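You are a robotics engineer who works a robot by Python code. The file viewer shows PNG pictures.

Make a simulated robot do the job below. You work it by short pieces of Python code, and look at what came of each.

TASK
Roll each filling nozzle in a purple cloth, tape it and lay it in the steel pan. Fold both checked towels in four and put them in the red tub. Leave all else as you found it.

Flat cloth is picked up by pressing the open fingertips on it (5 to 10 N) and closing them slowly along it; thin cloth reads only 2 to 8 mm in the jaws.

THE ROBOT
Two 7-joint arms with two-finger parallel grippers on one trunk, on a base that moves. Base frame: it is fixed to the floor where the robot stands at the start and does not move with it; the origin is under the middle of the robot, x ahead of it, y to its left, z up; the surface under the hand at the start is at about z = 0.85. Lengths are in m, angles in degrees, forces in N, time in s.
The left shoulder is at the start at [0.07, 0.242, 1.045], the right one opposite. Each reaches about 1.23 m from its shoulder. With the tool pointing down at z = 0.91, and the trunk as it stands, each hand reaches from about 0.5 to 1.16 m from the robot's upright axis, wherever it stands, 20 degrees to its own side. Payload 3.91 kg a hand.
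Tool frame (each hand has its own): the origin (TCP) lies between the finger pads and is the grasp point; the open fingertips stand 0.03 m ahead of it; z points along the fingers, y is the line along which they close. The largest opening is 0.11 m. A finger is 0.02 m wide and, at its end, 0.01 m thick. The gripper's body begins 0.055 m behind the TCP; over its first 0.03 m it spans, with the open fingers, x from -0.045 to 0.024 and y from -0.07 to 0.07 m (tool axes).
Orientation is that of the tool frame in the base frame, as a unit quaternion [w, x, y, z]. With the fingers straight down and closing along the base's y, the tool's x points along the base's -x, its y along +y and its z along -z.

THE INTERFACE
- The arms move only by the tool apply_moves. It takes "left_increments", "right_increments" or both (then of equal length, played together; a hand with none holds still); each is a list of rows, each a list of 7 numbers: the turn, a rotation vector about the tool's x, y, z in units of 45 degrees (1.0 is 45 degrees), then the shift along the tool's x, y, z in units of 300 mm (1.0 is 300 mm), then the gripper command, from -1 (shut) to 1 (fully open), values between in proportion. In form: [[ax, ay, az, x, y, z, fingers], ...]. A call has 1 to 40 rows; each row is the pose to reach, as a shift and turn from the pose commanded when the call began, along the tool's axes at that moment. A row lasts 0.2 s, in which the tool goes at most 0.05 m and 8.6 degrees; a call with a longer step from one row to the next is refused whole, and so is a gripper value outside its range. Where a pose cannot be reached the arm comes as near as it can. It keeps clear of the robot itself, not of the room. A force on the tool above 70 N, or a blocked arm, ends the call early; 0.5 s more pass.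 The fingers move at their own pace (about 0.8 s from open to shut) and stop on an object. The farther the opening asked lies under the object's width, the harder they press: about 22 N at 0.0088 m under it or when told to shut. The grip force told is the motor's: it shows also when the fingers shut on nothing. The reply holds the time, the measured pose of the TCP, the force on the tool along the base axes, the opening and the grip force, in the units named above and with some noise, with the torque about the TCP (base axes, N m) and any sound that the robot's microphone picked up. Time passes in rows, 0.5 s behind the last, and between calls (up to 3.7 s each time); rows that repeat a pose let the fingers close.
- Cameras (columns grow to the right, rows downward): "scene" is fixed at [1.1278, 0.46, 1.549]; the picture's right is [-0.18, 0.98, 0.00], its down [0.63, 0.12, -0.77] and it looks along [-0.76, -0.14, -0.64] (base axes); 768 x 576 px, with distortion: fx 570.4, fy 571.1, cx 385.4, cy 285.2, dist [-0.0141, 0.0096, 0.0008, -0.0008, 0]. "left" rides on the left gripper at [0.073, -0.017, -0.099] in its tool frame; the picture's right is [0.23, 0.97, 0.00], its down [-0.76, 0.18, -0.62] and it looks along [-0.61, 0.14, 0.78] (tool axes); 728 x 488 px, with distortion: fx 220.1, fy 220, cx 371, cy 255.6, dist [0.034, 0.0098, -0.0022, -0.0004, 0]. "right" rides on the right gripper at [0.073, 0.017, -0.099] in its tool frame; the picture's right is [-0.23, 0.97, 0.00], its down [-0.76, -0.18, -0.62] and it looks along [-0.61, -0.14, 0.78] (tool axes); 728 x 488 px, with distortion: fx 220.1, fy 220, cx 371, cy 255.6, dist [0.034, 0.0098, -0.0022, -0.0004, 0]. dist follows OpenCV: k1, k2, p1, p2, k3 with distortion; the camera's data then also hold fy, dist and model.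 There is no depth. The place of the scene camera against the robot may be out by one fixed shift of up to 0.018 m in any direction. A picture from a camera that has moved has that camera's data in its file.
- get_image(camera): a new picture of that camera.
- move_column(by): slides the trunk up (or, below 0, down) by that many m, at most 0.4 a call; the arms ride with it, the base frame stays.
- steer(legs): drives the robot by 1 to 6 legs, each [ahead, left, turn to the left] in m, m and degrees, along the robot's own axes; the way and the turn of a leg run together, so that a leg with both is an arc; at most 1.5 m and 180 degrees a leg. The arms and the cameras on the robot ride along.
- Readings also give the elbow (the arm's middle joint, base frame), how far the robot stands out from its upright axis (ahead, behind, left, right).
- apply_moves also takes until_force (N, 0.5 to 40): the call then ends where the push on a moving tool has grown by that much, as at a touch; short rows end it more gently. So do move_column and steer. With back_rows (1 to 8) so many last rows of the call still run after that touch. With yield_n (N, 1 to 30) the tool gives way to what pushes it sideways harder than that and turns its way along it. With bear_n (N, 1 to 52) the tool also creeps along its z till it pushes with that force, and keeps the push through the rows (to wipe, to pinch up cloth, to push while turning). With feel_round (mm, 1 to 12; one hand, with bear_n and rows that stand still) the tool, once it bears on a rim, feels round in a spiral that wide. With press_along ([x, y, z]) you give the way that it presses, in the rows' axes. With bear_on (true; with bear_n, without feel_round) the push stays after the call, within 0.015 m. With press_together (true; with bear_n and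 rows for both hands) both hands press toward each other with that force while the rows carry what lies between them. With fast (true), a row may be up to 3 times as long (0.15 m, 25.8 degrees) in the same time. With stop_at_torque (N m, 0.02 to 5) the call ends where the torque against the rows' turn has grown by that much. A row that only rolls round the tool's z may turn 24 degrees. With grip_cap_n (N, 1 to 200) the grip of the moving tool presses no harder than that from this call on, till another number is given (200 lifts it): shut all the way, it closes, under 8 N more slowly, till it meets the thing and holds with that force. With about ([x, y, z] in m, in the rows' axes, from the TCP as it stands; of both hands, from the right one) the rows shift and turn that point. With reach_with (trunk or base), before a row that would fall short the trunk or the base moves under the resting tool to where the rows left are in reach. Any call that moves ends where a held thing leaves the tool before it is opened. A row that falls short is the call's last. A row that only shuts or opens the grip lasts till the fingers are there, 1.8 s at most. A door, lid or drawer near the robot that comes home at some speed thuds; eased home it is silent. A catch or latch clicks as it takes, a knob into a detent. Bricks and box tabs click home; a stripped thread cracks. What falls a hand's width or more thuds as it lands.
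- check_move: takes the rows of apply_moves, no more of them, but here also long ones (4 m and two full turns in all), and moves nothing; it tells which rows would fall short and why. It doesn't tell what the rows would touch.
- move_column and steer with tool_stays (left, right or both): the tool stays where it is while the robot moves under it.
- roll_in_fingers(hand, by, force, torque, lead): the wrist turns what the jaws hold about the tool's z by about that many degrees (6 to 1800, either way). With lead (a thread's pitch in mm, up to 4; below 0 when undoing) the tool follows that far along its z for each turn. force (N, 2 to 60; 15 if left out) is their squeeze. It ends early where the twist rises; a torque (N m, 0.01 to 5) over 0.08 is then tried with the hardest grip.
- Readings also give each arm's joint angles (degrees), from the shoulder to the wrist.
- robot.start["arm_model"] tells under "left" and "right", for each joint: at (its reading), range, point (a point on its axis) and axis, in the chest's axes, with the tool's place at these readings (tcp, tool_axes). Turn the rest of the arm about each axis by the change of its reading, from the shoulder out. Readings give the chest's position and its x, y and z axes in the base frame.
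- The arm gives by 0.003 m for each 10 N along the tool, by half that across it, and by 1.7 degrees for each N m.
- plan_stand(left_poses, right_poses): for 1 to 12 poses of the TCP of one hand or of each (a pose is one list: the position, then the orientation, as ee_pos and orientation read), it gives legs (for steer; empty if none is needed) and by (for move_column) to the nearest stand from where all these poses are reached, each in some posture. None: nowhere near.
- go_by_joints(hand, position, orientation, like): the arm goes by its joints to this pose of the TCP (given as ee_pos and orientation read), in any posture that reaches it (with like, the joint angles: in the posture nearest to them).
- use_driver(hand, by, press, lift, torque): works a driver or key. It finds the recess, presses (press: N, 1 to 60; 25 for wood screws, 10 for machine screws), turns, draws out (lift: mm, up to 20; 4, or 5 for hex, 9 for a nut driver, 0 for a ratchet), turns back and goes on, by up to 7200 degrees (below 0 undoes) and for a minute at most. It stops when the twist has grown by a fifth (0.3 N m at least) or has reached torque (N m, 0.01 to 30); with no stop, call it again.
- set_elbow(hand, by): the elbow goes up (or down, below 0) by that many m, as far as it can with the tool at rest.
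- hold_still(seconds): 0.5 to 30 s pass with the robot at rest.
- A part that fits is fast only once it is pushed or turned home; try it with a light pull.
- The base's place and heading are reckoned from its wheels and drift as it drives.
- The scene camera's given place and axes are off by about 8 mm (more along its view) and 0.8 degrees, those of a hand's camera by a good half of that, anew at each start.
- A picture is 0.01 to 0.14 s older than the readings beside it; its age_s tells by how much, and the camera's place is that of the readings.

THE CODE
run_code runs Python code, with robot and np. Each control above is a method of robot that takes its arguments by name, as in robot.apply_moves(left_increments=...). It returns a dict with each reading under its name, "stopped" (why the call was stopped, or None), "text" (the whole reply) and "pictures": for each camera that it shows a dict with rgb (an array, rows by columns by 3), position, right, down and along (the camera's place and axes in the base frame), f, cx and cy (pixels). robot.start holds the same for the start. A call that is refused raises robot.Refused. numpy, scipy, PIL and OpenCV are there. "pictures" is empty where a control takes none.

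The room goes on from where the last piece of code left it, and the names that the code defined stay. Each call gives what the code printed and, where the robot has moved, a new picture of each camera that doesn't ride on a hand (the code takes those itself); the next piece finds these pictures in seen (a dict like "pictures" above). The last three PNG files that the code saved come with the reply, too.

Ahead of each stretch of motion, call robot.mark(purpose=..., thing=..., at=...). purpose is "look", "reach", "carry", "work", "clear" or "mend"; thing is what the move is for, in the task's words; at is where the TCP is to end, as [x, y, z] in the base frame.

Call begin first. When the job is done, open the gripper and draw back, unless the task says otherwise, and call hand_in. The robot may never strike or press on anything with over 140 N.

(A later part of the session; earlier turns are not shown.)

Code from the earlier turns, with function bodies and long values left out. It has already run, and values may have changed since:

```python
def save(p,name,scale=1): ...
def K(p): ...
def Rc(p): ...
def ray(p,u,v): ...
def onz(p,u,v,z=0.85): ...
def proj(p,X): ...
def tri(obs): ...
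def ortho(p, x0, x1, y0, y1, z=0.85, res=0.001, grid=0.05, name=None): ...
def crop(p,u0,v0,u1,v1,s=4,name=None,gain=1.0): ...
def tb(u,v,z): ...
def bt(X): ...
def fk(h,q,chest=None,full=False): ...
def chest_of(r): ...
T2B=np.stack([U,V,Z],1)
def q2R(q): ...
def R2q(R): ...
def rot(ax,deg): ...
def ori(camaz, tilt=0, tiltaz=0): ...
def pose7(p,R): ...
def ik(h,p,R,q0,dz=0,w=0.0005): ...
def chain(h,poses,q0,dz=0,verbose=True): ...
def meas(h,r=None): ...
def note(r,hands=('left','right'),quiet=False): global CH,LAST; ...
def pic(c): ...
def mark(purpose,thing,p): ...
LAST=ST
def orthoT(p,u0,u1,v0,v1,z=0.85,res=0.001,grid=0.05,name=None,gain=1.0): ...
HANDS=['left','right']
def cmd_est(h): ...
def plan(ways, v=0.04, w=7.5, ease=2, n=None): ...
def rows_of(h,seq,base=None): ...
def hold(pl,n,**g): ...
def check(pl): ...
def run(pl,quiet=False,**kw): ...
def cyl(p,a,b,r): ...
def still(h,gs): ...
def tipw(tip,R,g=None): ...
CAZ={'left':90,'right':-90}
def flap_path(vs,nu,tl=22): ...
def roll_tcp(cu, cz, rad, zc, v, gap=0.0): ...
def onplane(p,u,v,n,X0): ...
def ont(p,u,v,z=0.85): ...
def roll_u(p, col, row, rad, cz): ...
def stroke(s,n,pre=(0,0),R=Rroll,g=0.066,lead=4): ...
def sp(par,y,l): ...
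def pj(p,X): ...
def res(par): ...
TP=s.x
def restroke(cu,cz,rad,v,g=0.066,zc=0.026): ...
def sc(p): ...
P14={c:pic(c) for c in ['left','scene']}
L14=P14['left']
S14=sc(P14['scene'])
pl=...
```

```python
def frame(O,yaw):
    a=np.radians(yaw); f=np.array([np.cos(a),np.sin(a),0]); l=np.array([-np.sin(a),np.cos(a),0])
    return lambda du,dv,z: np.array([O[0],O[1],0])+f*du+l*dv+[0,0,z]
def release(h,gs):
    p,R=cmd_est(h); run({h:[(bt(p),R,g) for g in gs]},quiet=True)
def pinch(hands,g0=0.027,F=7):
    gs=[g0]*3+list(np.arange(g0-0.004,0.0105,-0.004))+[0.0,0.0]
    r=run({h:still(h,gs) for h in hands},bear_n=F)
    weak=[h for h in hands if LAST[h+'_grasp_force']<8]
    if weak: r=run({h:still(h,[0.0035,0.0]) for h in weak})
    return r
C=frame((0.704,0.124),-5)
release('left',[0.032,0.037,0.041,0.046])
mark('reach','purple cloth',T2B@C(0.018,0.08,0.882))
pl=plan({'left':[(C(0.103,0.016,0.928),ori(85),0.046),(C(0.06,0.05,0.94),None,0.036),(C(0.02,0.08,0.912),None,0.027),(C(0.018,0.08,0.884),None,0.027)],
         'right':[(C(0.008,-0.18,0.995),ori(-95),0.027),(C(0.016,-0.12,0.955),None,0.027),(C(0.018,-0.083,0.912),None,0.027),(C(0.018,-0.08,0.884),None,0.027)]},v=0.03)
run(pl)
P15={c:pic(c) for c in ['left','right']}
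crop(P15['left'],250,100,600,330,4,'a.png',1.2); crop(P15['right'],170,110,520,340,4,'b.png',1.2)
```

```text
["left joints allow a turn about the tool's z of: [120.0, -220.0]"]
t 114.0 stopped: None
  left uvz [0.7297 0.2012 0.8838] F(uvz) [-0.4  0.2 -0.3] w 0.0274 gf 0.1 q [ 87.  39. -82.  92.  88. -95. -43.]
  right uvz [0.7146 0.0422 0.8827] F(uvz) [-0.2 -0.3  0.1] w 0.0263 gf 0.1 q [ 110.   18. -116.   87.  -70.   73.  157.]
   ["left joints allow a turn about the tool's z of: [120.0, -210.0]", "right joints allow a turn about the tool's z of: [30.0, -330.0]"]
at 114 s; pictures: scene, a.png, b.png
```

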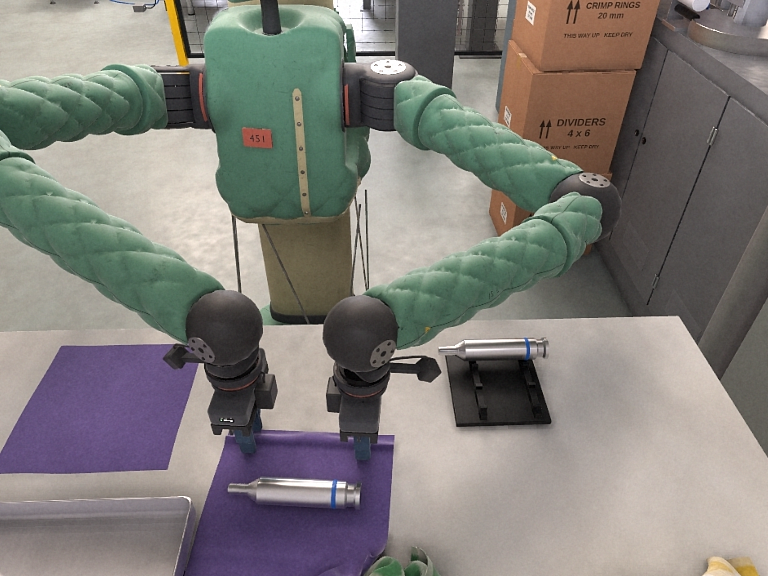

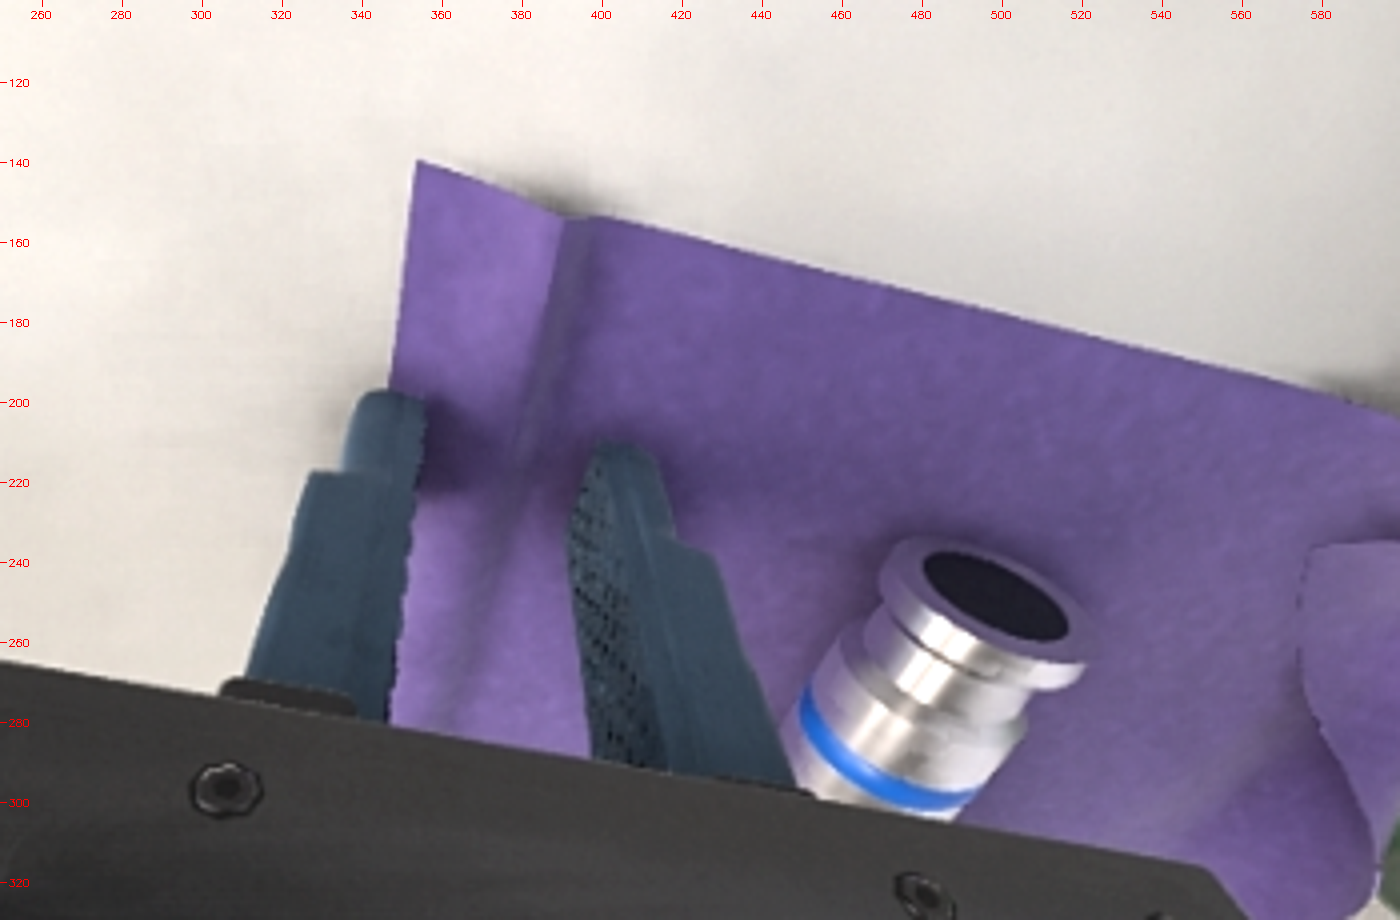

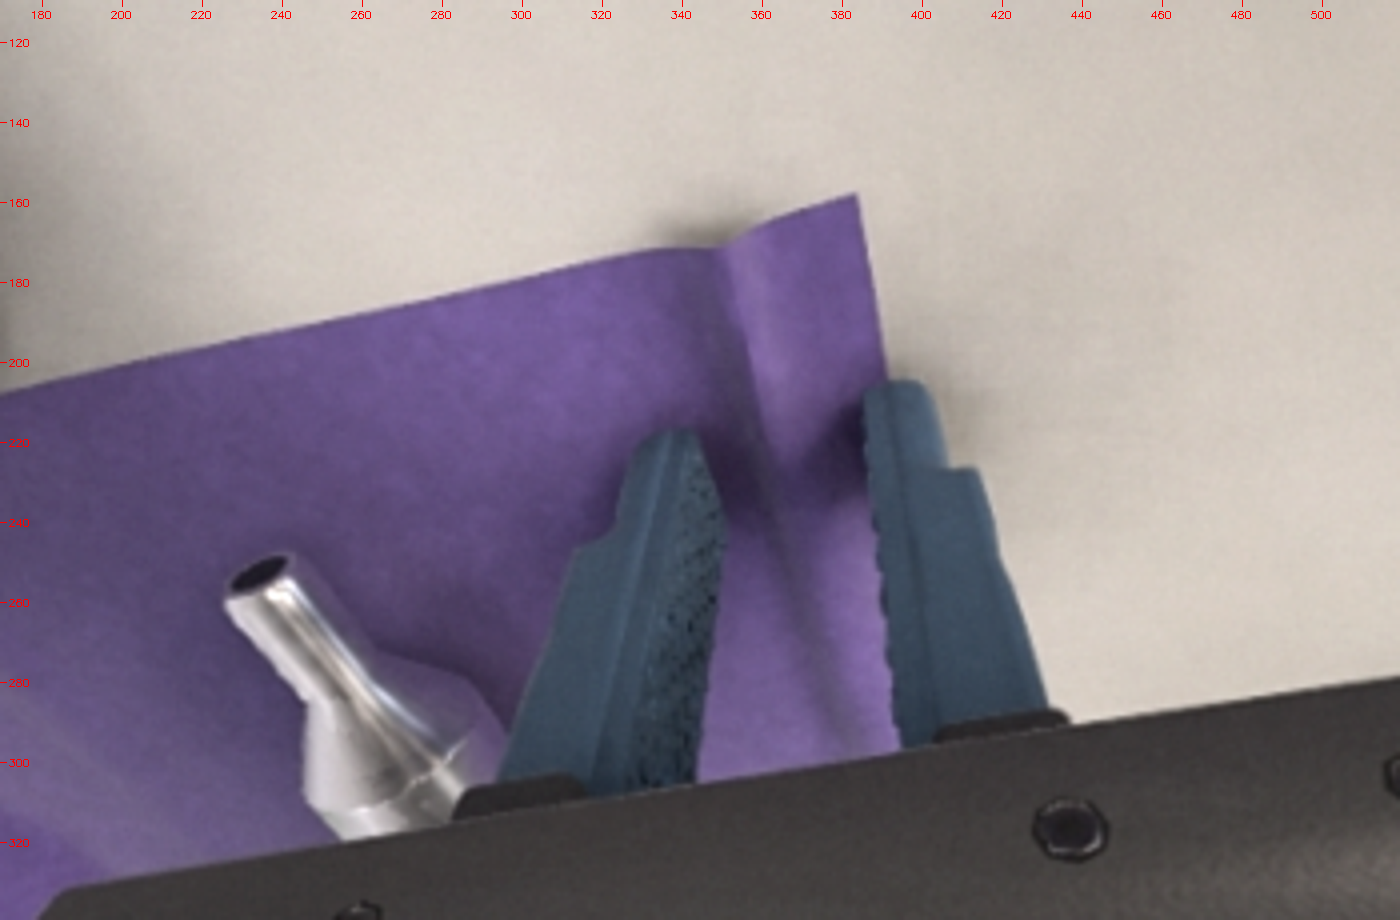

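```python
mark('work','purple cloth',T2B@C(0.142,0.08,0.913))
pinch(HANDS)
def flap(C,yaw,nu,dv=0.08,tl=22):
    pts=[(-0.076,0.862,0),(-0.063,0.885,0),(-0.043,0.906,tl*.2),(-0.018,0.914,tl*.5),(0.010,0.905,tl*.8),(0.026,0.893,tl),(0.035,0.885,tl)]
    return plan({h:[tipw(C(nu+du,dv*(1 if h=='left' else -1),z),ori(CAZ[h]+yaw,t,180+yaw),0) for du,z,t in pts] for h in HANDS},v=0.014,w=4)
pl=flap(C,-5,0.096); check(pl)
if min(LAST['left_grasp_force'],LAST['right_grasp_force'])>8 and min(LAST['left_grip_width'],LAST['right_grip_width'])>0.002:
    run(pl)
P16={c:pic(c) for c in ['left','right','scene']}
crop(P16['left'],200,100,550,330,4,'a.png',1.2); crop(P16['right'],200,110,550,340,4,'b.png',1.2); crop(P16['scene'],170,396,420,576,5,'c.png',1.2)
```

```text
t 120.9 stopped: None
  left uvz [0.7296 0.2008 0.881 ] F(uvz) [-0.4  0.8  7.7] w 0.002 gf 22.2 q [ 87.  39. -82.  92.  87. -96. -43.]
  right uvz [0.7149 0.0425 0.8809] F(uvz) [ 1.2 -0.1  7.4] w 0.0062 gf 11.2 q [ 110.   18. -116.   87.  -70.   72.  157.]
   ["left joints allow a turn about the tool's z of: [120.0, -210.0]", "right joints allow a turn about the tool's z of: [30.0, -330.0]"]
14 rows; every row is in reach
at 121 s; pictures: scene, a.png, b.png, c.png
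```

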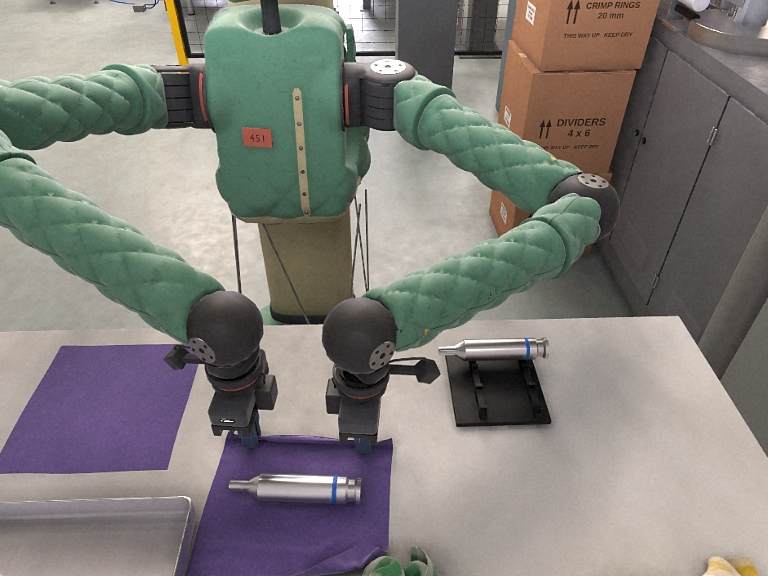

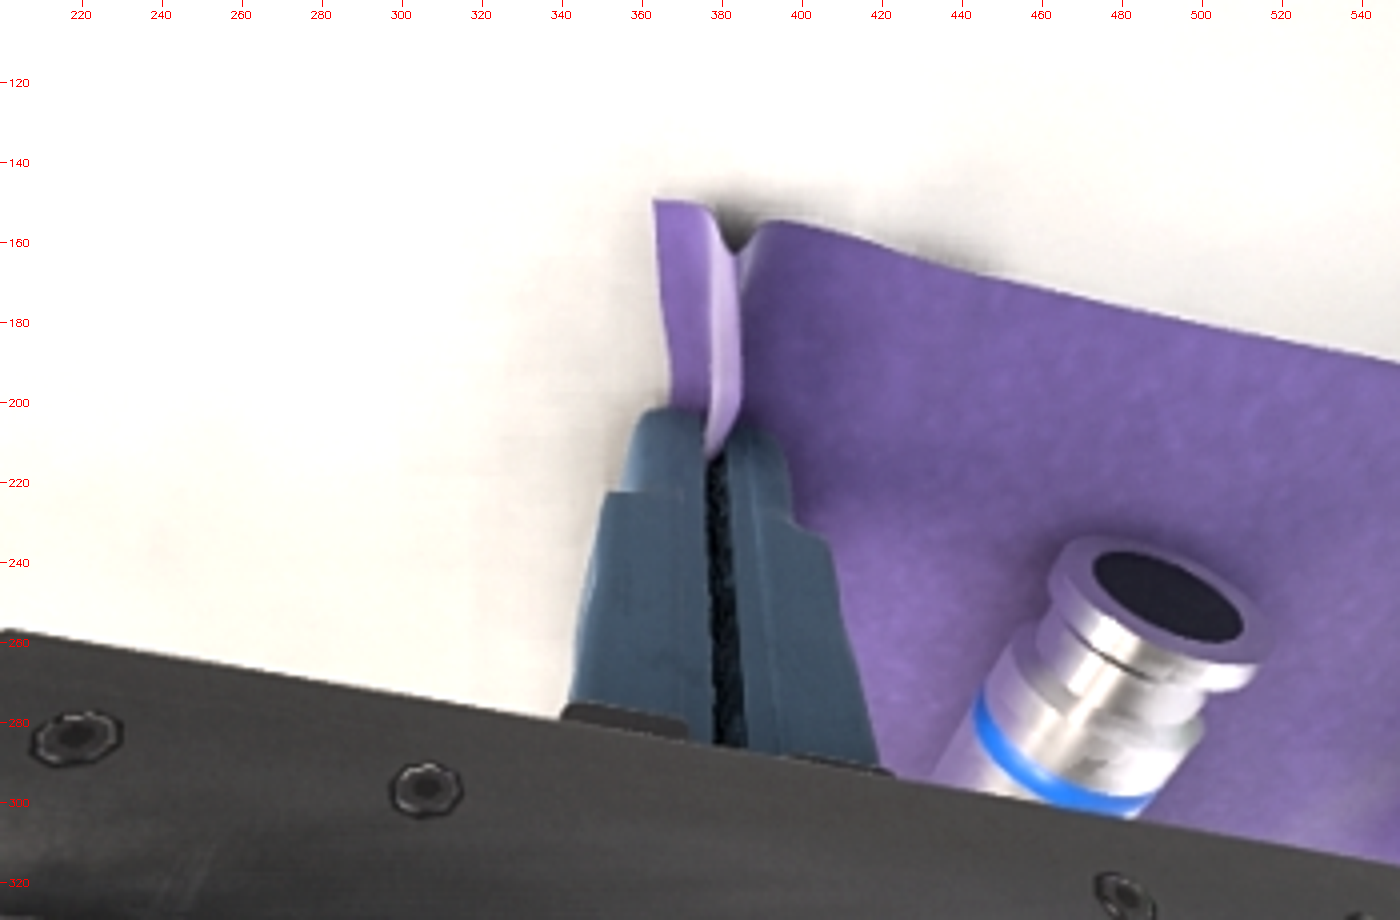

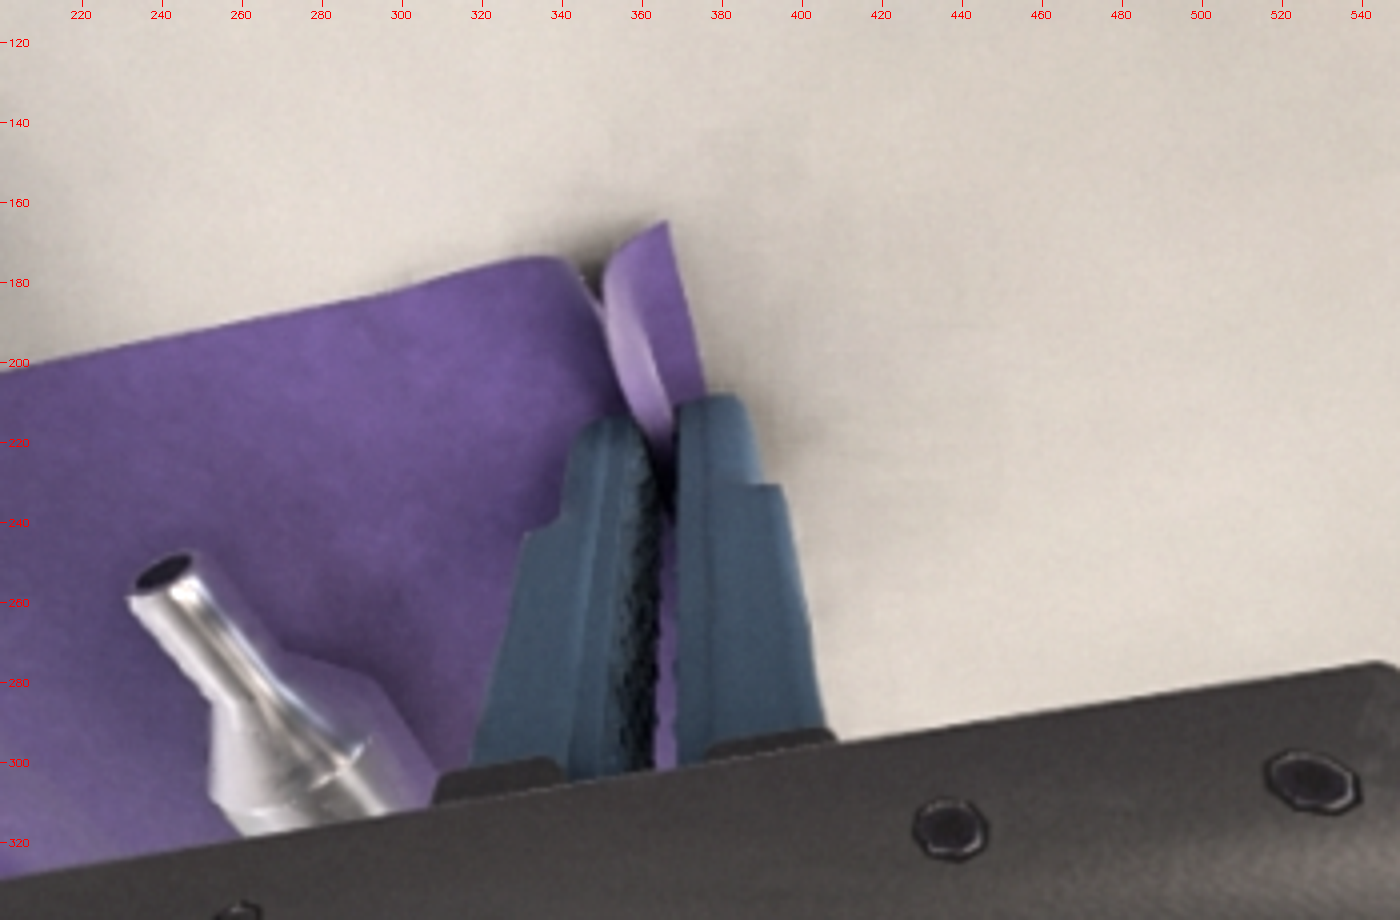

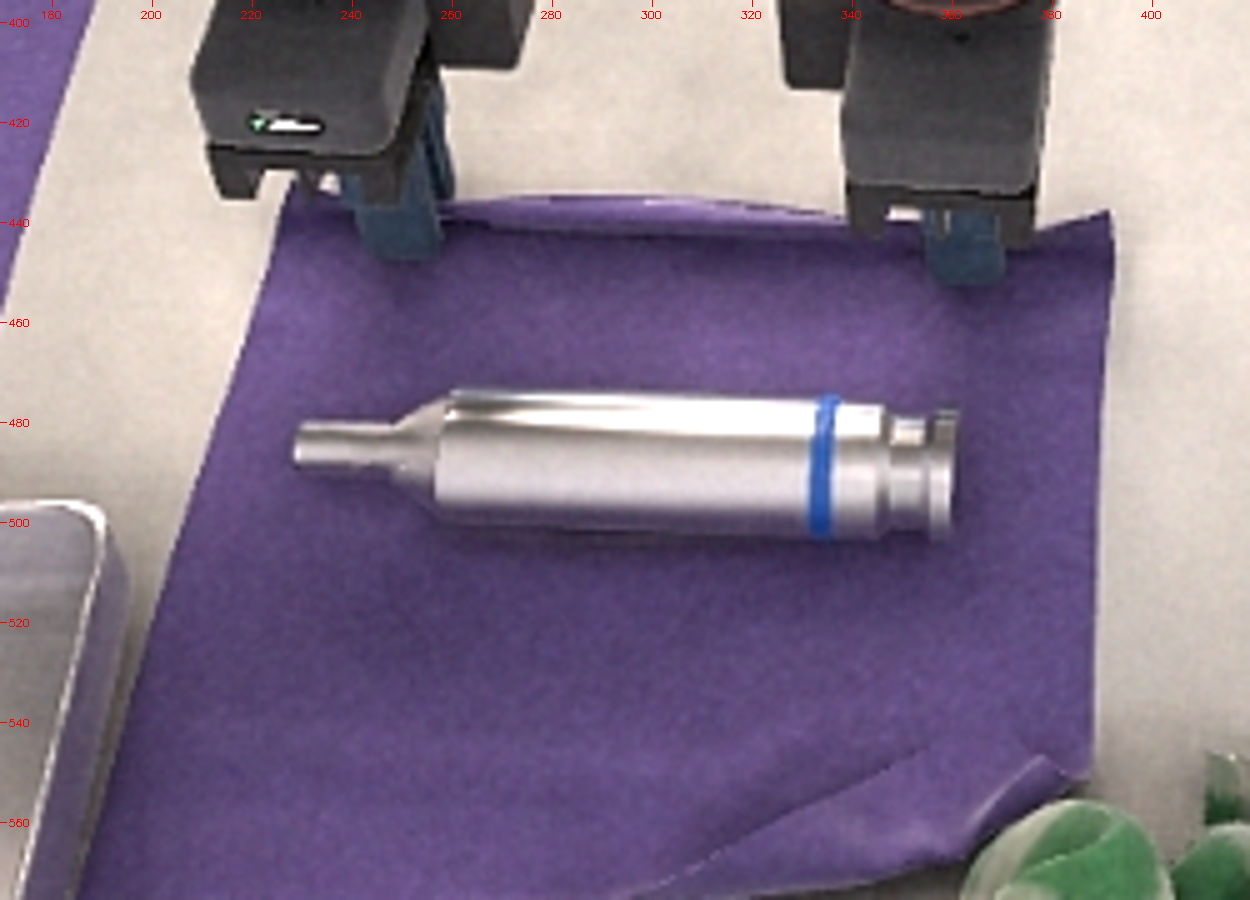

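```python
run(pl)
P16={c:pic(c) for c in ['left','right','scene']}
crop(P16['left'],200,100,550,330,4,'a.png',1.2); crop(P16['right'],200,110,550,340,4,'b.png',1.2); crop(P16['scene'],170,396,420,576,5,'c.png',1.2)
```

```text
t 124.9 stopped: None
  left uvz [0.8521 0.1927 0.9121] F(uvz) [-0.4 -0.7  0.1] w 0.002 gf 22.6 q [  96.   20.  -96.   52.  106. -109.  -62.]
  right uvz [0.8394 0.0322 0.9111] F(uvz) [0.1 0.3 0.1] w 0.0022 gf 2.5 q [ 101.    6. -111.   46.  -54.  100.  133.]
   ["left joints allow a turn about the tool's z of: [100.0, -240.0]", "right joints allow a turn about the tool's z of: [40.0, -300.0]"]
at 125 s; pictures: scene, a.png, b.png, c.png
```

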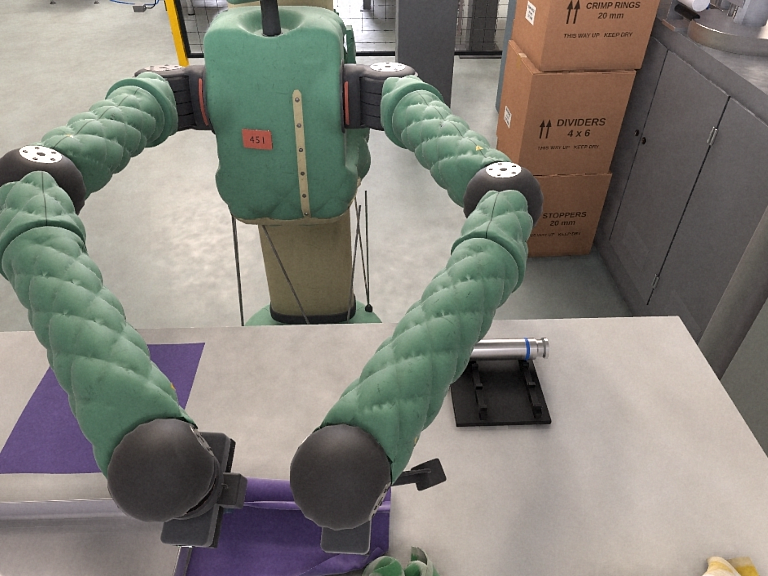

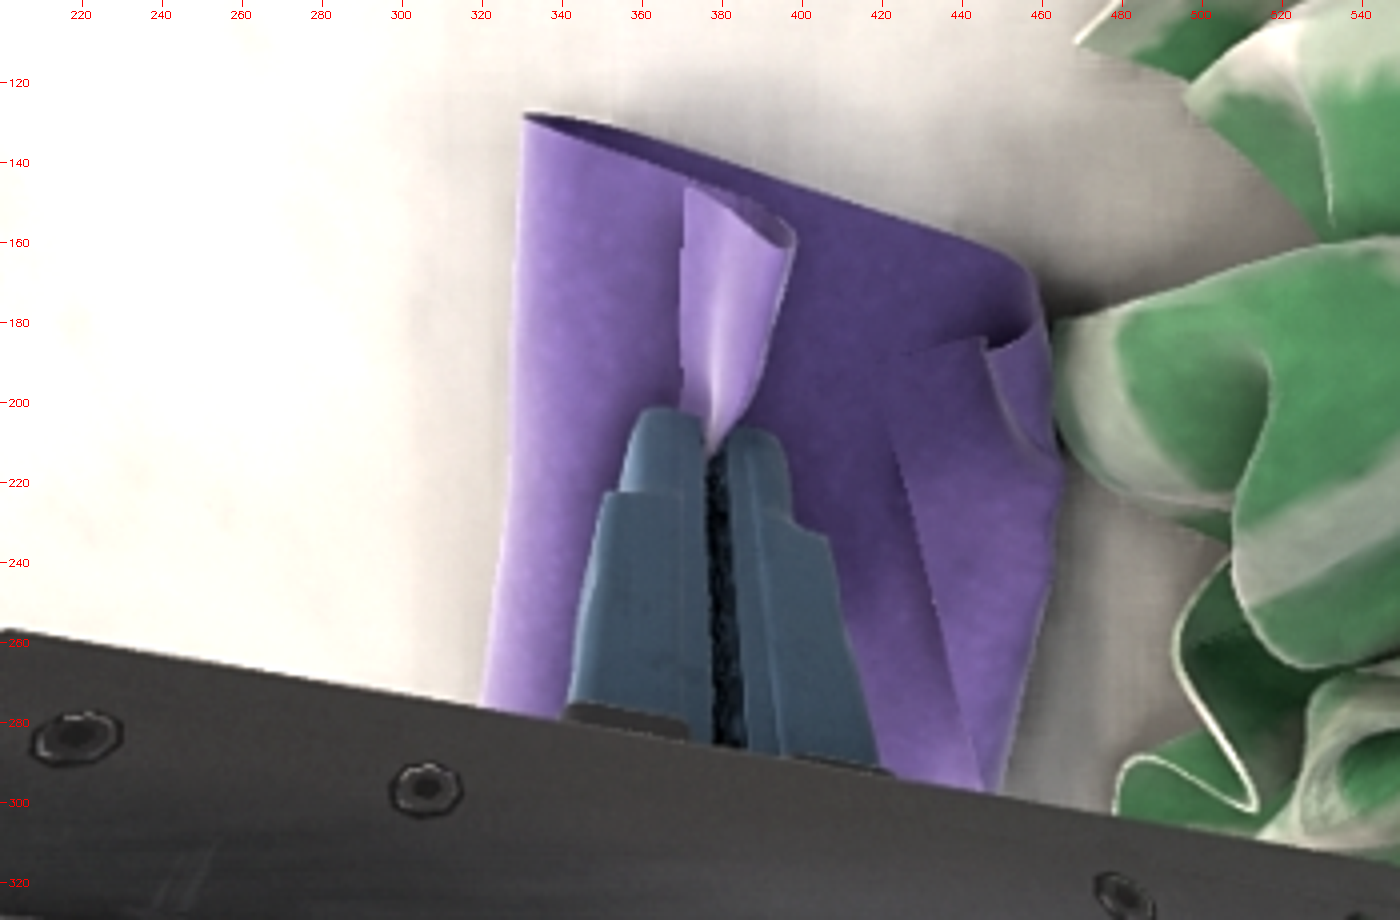

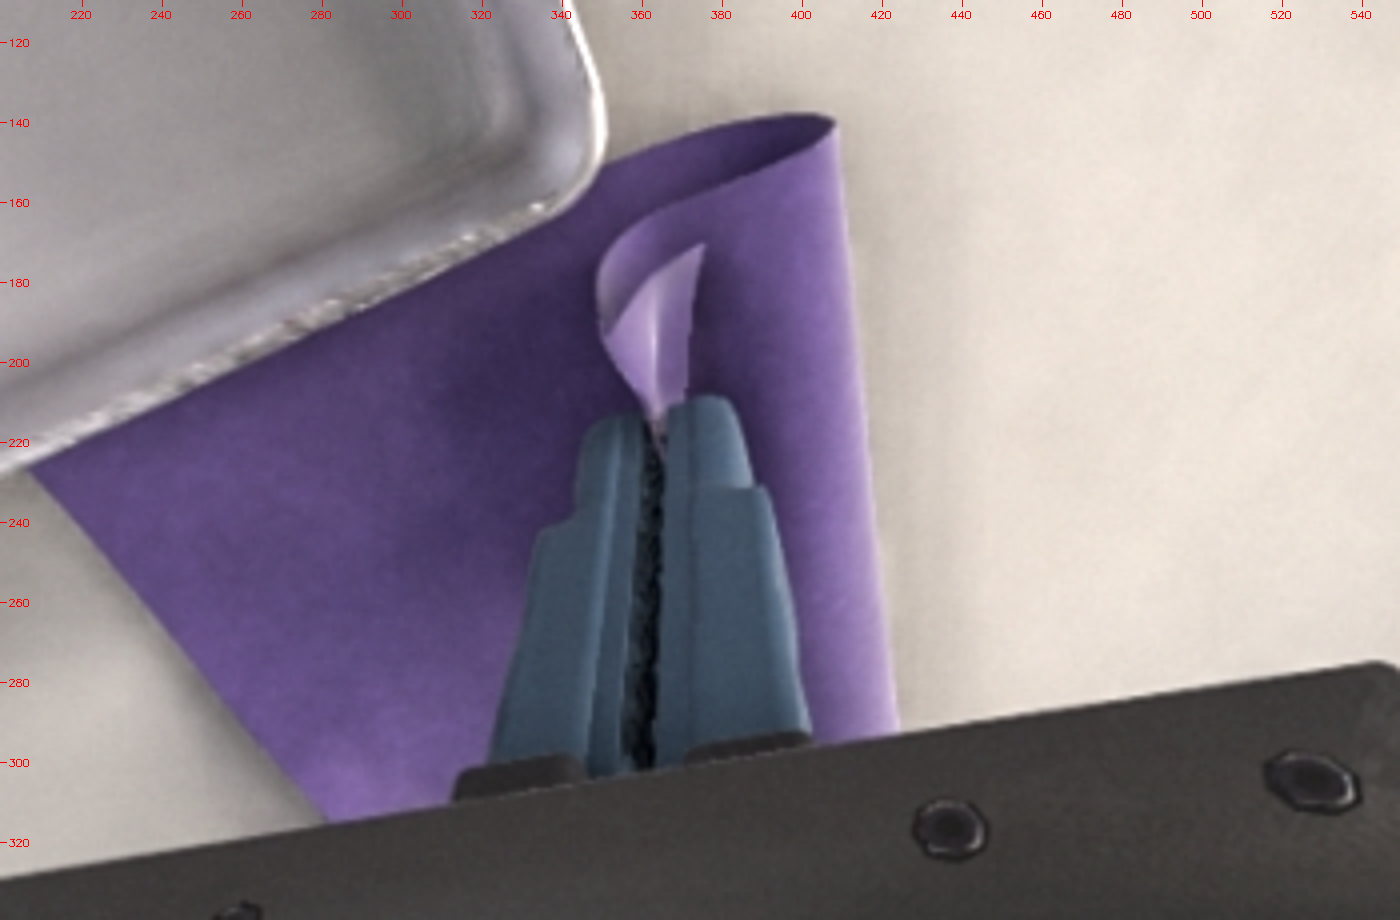

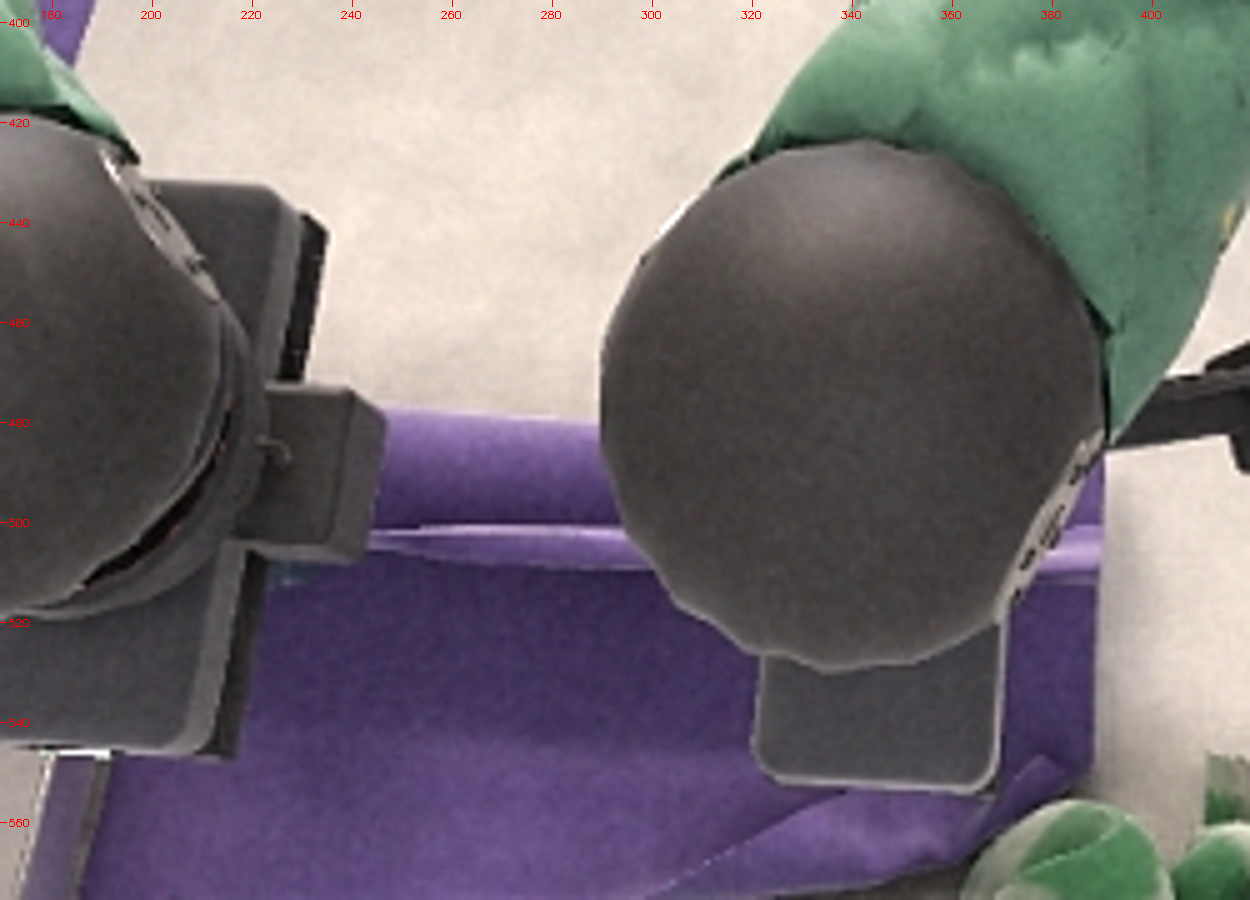

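```python
def unflap(C,yaw,nu,h,dv=0.08):
    s=1 if h=='left' else -1; R=ori(CAZ[h]+yaw,22,180+yaw)
    return [tipw(C(nu+0.046,s*dv,0.883),R,0.028),tipw(C(nu+0.066,s*dv,0.888),R,0.035)]
Rtape=ori(-90+7.6,37.6,7.6); dt_=bt(Rtape[:,2])
tip0=sp(TP,TP[1],TP[4])
pre_t=tip0-dt_*0.06
Rg=ori(85,26,-5)
cen=C(0.106,0.014,0.869)
mark('clear','purple cloth',T2B@(cen-bt(Rg[:,2])*0.075))
pl=plan({'left':unflap(C,-5,0.096,'left')+[(C(0.16,0.075,0.965),ori(85,10,175),0.045),(C(0.115,0.04,0.965),ori(85,8,-5),0.055),(cen-bt(Rg[:,2])*0.075,Rg,0.06)],
         'right':unflap(C,-5,0.096,'right')+[(C(0.16,-0.1,0.975),ori(-95,10,175),0.035),([0.70,-0.25,1.06],ori(-90,10,0),0.03),([0.56,-0.48,1.05],ori(-84,34,6),0.025)]},v=[0.006,0.012,0.04,0.045,0.045])
check(pl); run(pl)
P17={c:pic(c) for c in ['left','right','scene']}
save(P17['left'],'a.png',2); save(P17['right'],'b.png',2); crop(P17['scene'],170,396,420,576,5,'c.png',1.2)
```

```text
21 rows; every row is in reach
t 130.3 stopped: None
  left uvz [0.7778 0.1315 0.937 ] F(uvz) [ 0.7  0.4 -0.4] w 0.0608 gf 0.0 q [100.  36. -97.  96.  76. -73. -33.]
  right uvz [ 0.5585 -0.4803  1.0514] F(uvz) [-0.2 -0.2  0.1] w 0.0255 gf 0.0 q [ 132.   82. -116.  120.  -96.   72.  123.]
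   ["left joints allow a turn about the tool's z of: [140.0, -210.0]", "right joints allow a turn about the tool's z of: [40.0, -290.0]"]
at 130 s; pictures: scene, a.png, b.png, c.png
```

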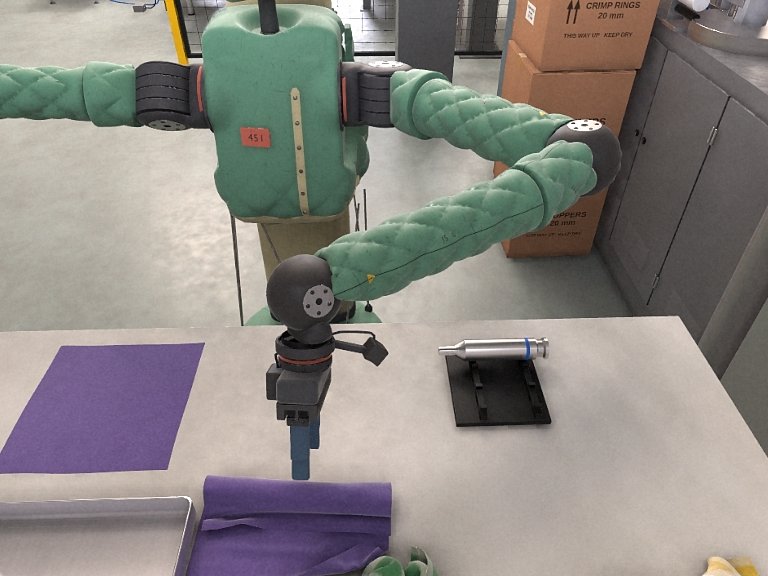

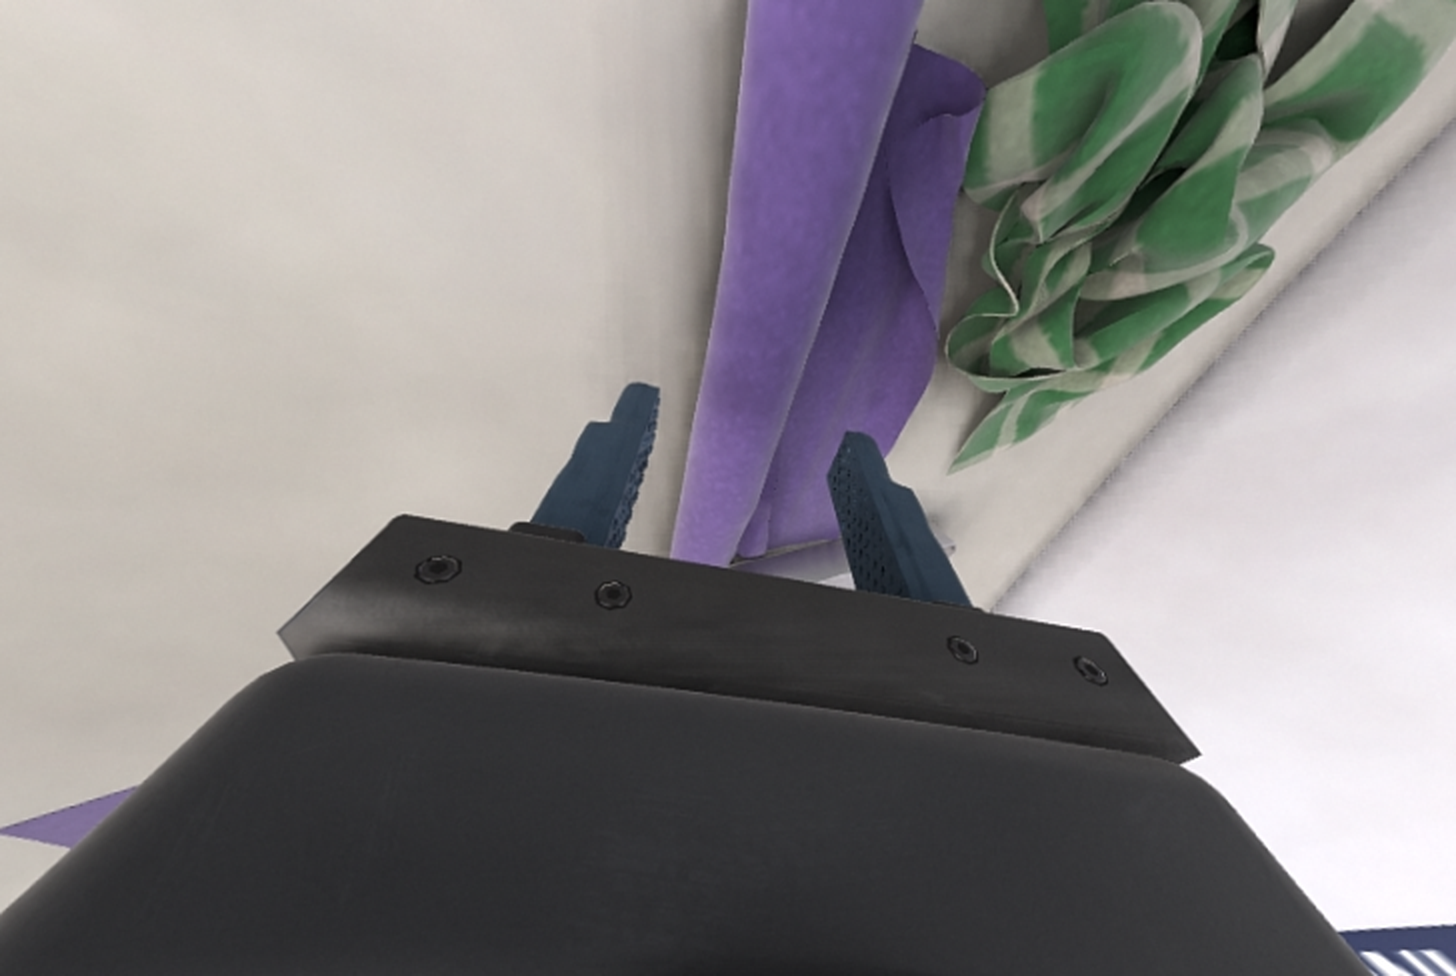

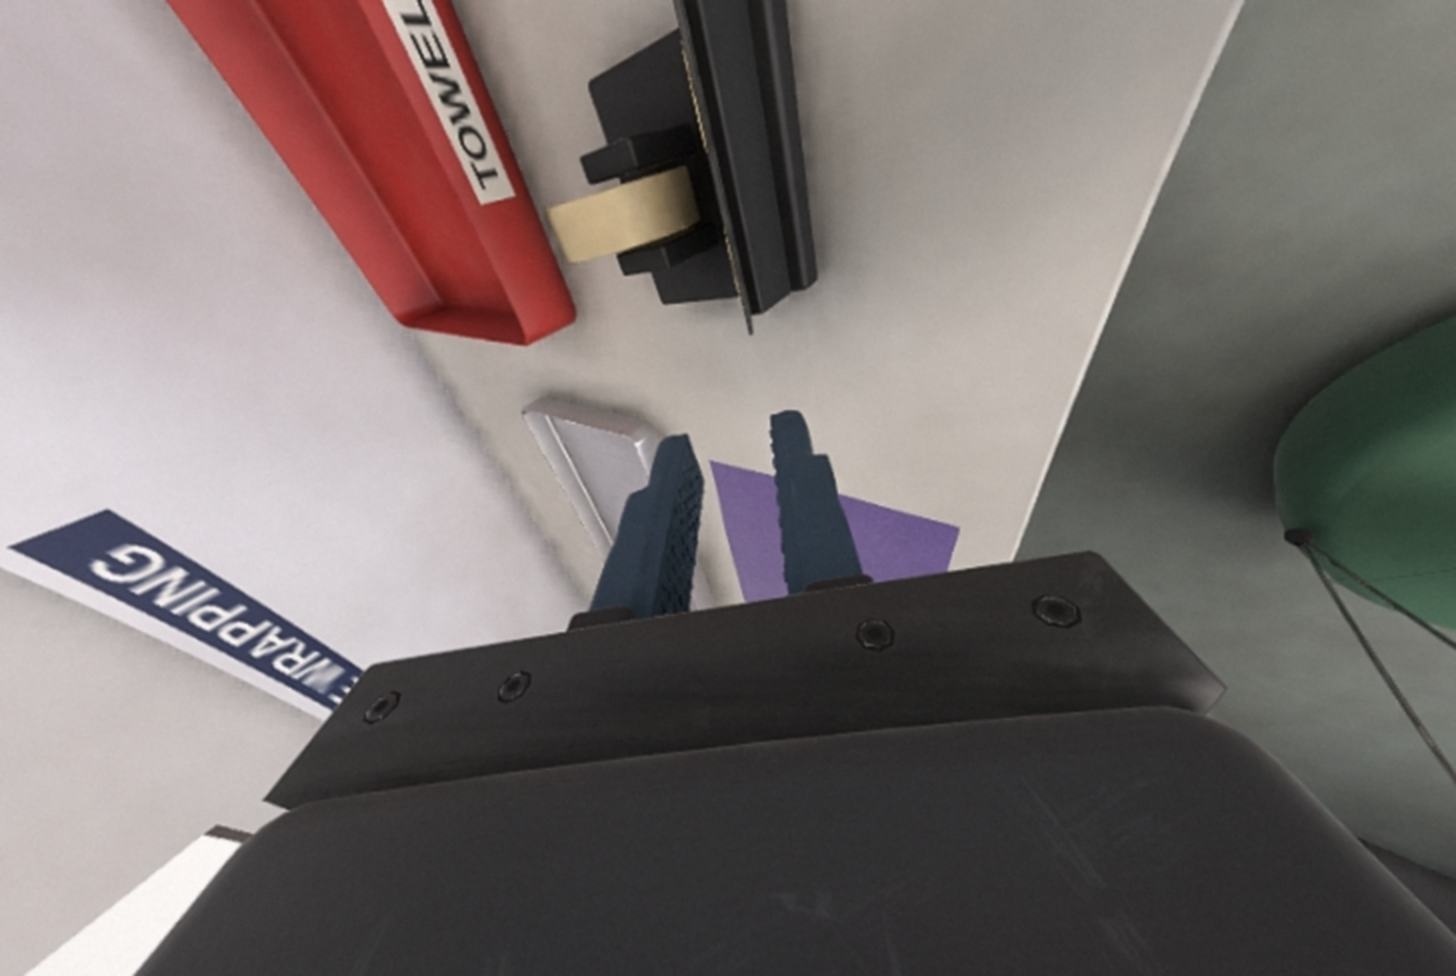

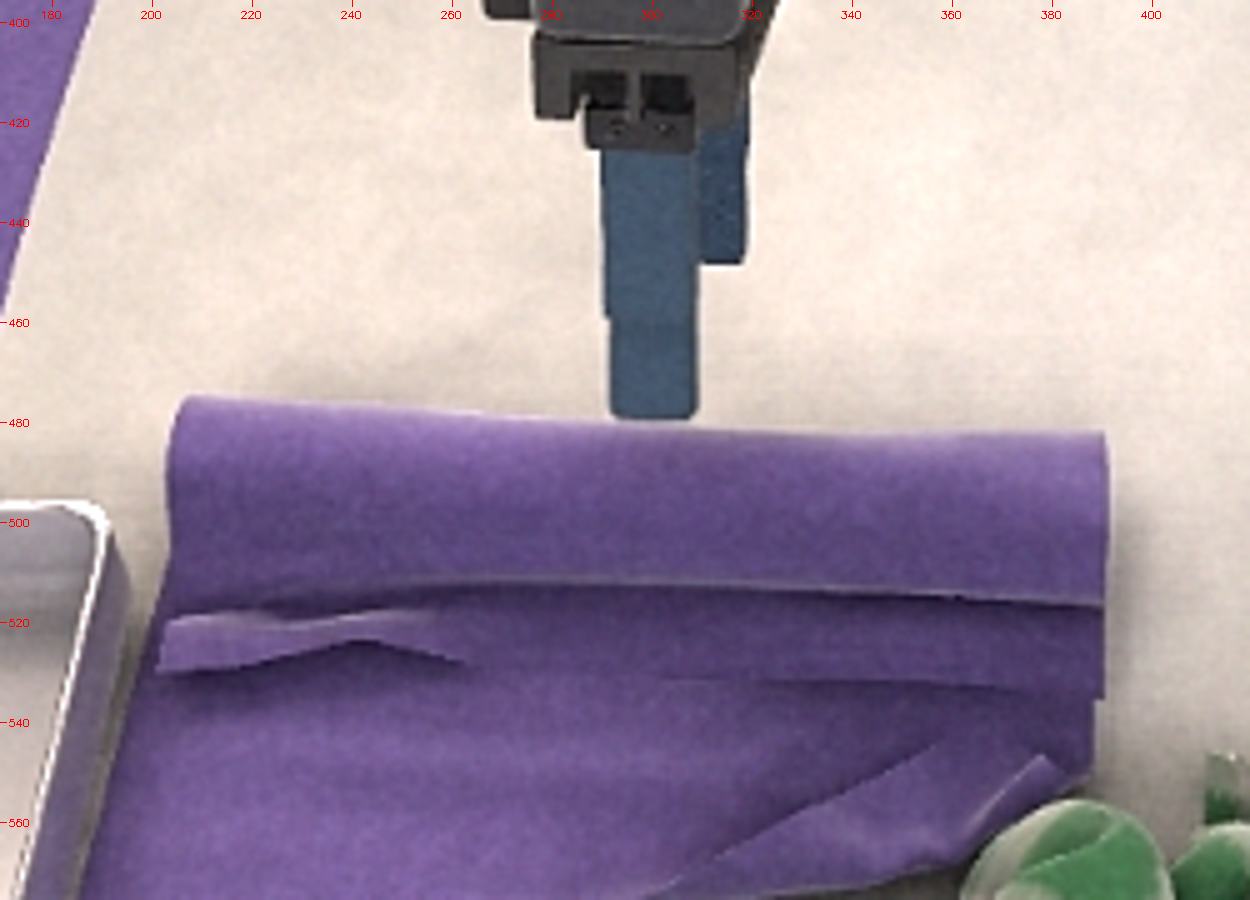

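```python
print([roll_u(P17['scene'],c,r_,0.0195,0.869) for c,r_ in [(260,478),(310,480.6),(360,482.3)]], cyl(P17['left'],(359,130),(421,135),0.0195))
def gpose(cen,alpha,ov,yaw=0,h='left',g=None,off=0.0):
    R=ori(CAZ[h]+yaw,alpha,yaw); z=bt(R[:,2]); fw=bt(R[:,1])*(1 if h=='left' else -1)
    return (np.array(cen,float)-z*(0.03-ov)+fw*off,R,g)
c0=np.array([0.8105,0.128,0.869])
mark('mend','purple cloth',tb(0.625,0.127,0.89))
pl=plan({'left':[gpose(c0,15,-0.02,-5,g=0.054),gpose(c0,15,0.008,-5,g=0.052)]},v=[0.025,0.012],ease=1); hold(pl,2,left=0.0)
run(pl)
a=pic('left'); crop(a,230,20,580,320,3,'a.png',1.3)
```

```text
[np.float64(0.8128269542112302), np.float64(0.8185577818323608), np.float64(0.8229921991334659)] [0.8076 0.2099 0.8823]
t 132.5 stopped: None
  left uvz [0.8047 0.1287 0.8911] F(uvz) [0.6 1.1 1.2] w 0.037 gf 22.2 q [ 98.  32. -98.  86.  85. -76. -40.]
   ["left joints allow a turn about the tool's z of: [130.0, -210.0]"]
at 133 s; pictures: scene, a.png
```

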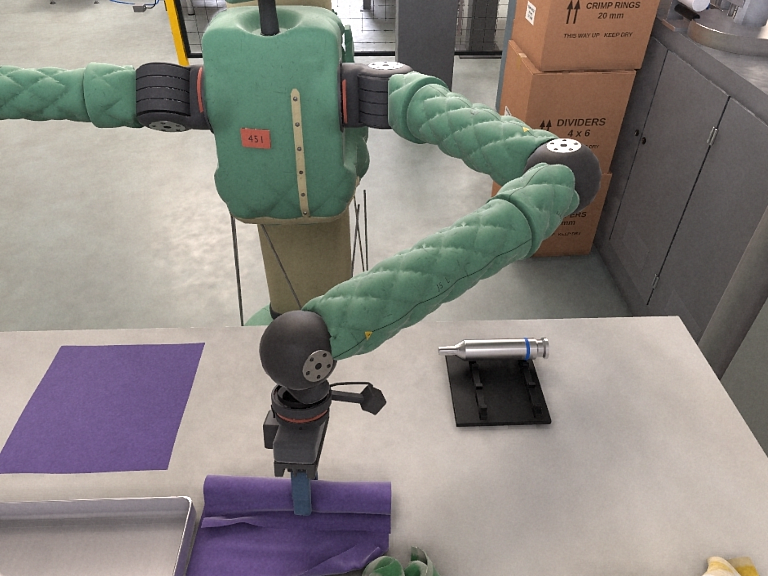

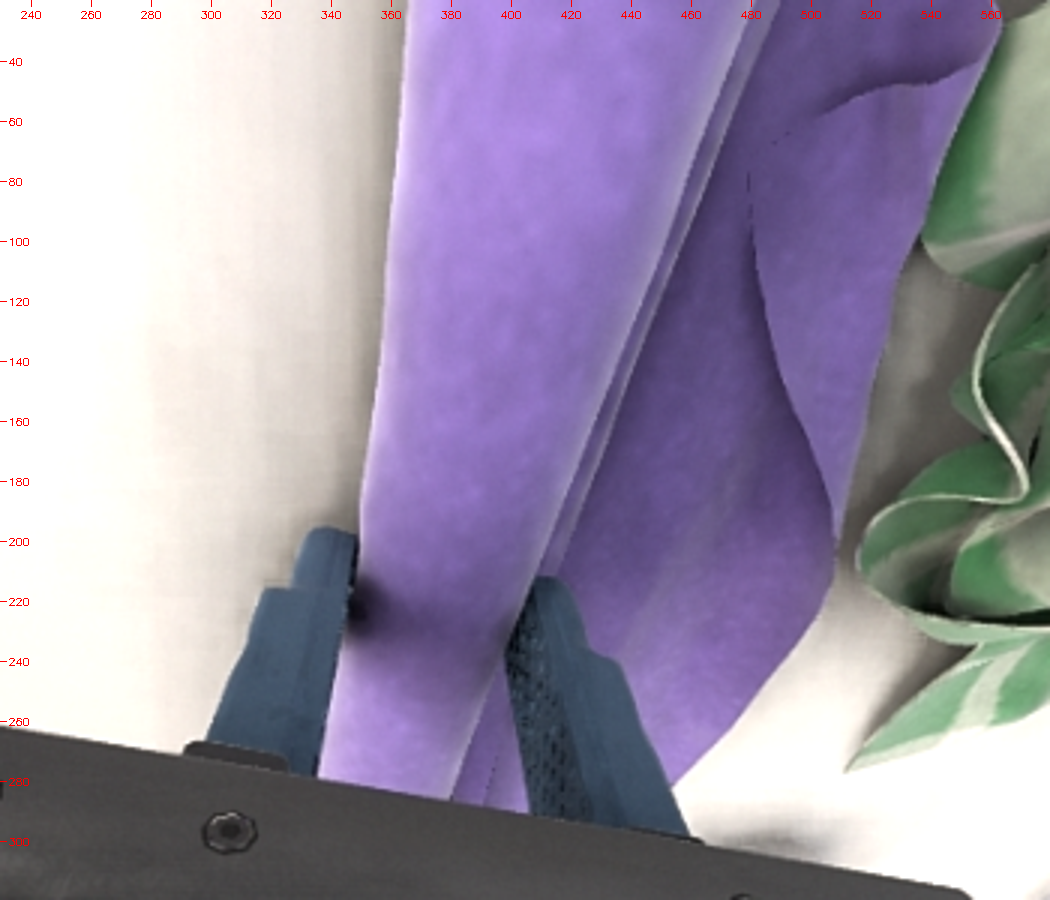

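```python
pl=plan({'left':[gpose([0.80,0.129,0.871],15,0.008,-4.5,g=0),gpose([0.72,0.13,0.871],10,0.008,0,g=0),gpose([0.64,0.128,0.871],-8,0.008,0,g=0),gpose([0.62,0.127,0.8695],-20,0.008,0,g=0)]},v=0.016,w=4)
check(pl); run(pl)
P18={c:pic(c) for c in ['left','scene']}
save(P18['left'],'a.png',2); crop(P18['scene'],180,320,420,500,5,'c.png',1.2)
```

```text
16 rows; every row is in reach
t 136.2 stopped: None
  left uvz [0.6283 0.1275 0.8898] F(uvz) [ 0.2 -0.2 -0.2] w 0.0361 gf 21.9 q [ 96.  36. -96.  96. 112. -97. -30.]
   ["left joints allow a turn about the tool's z of: [140.0, -220.0]"]
at 136 s; pictures: scene, a.png, c.png
```

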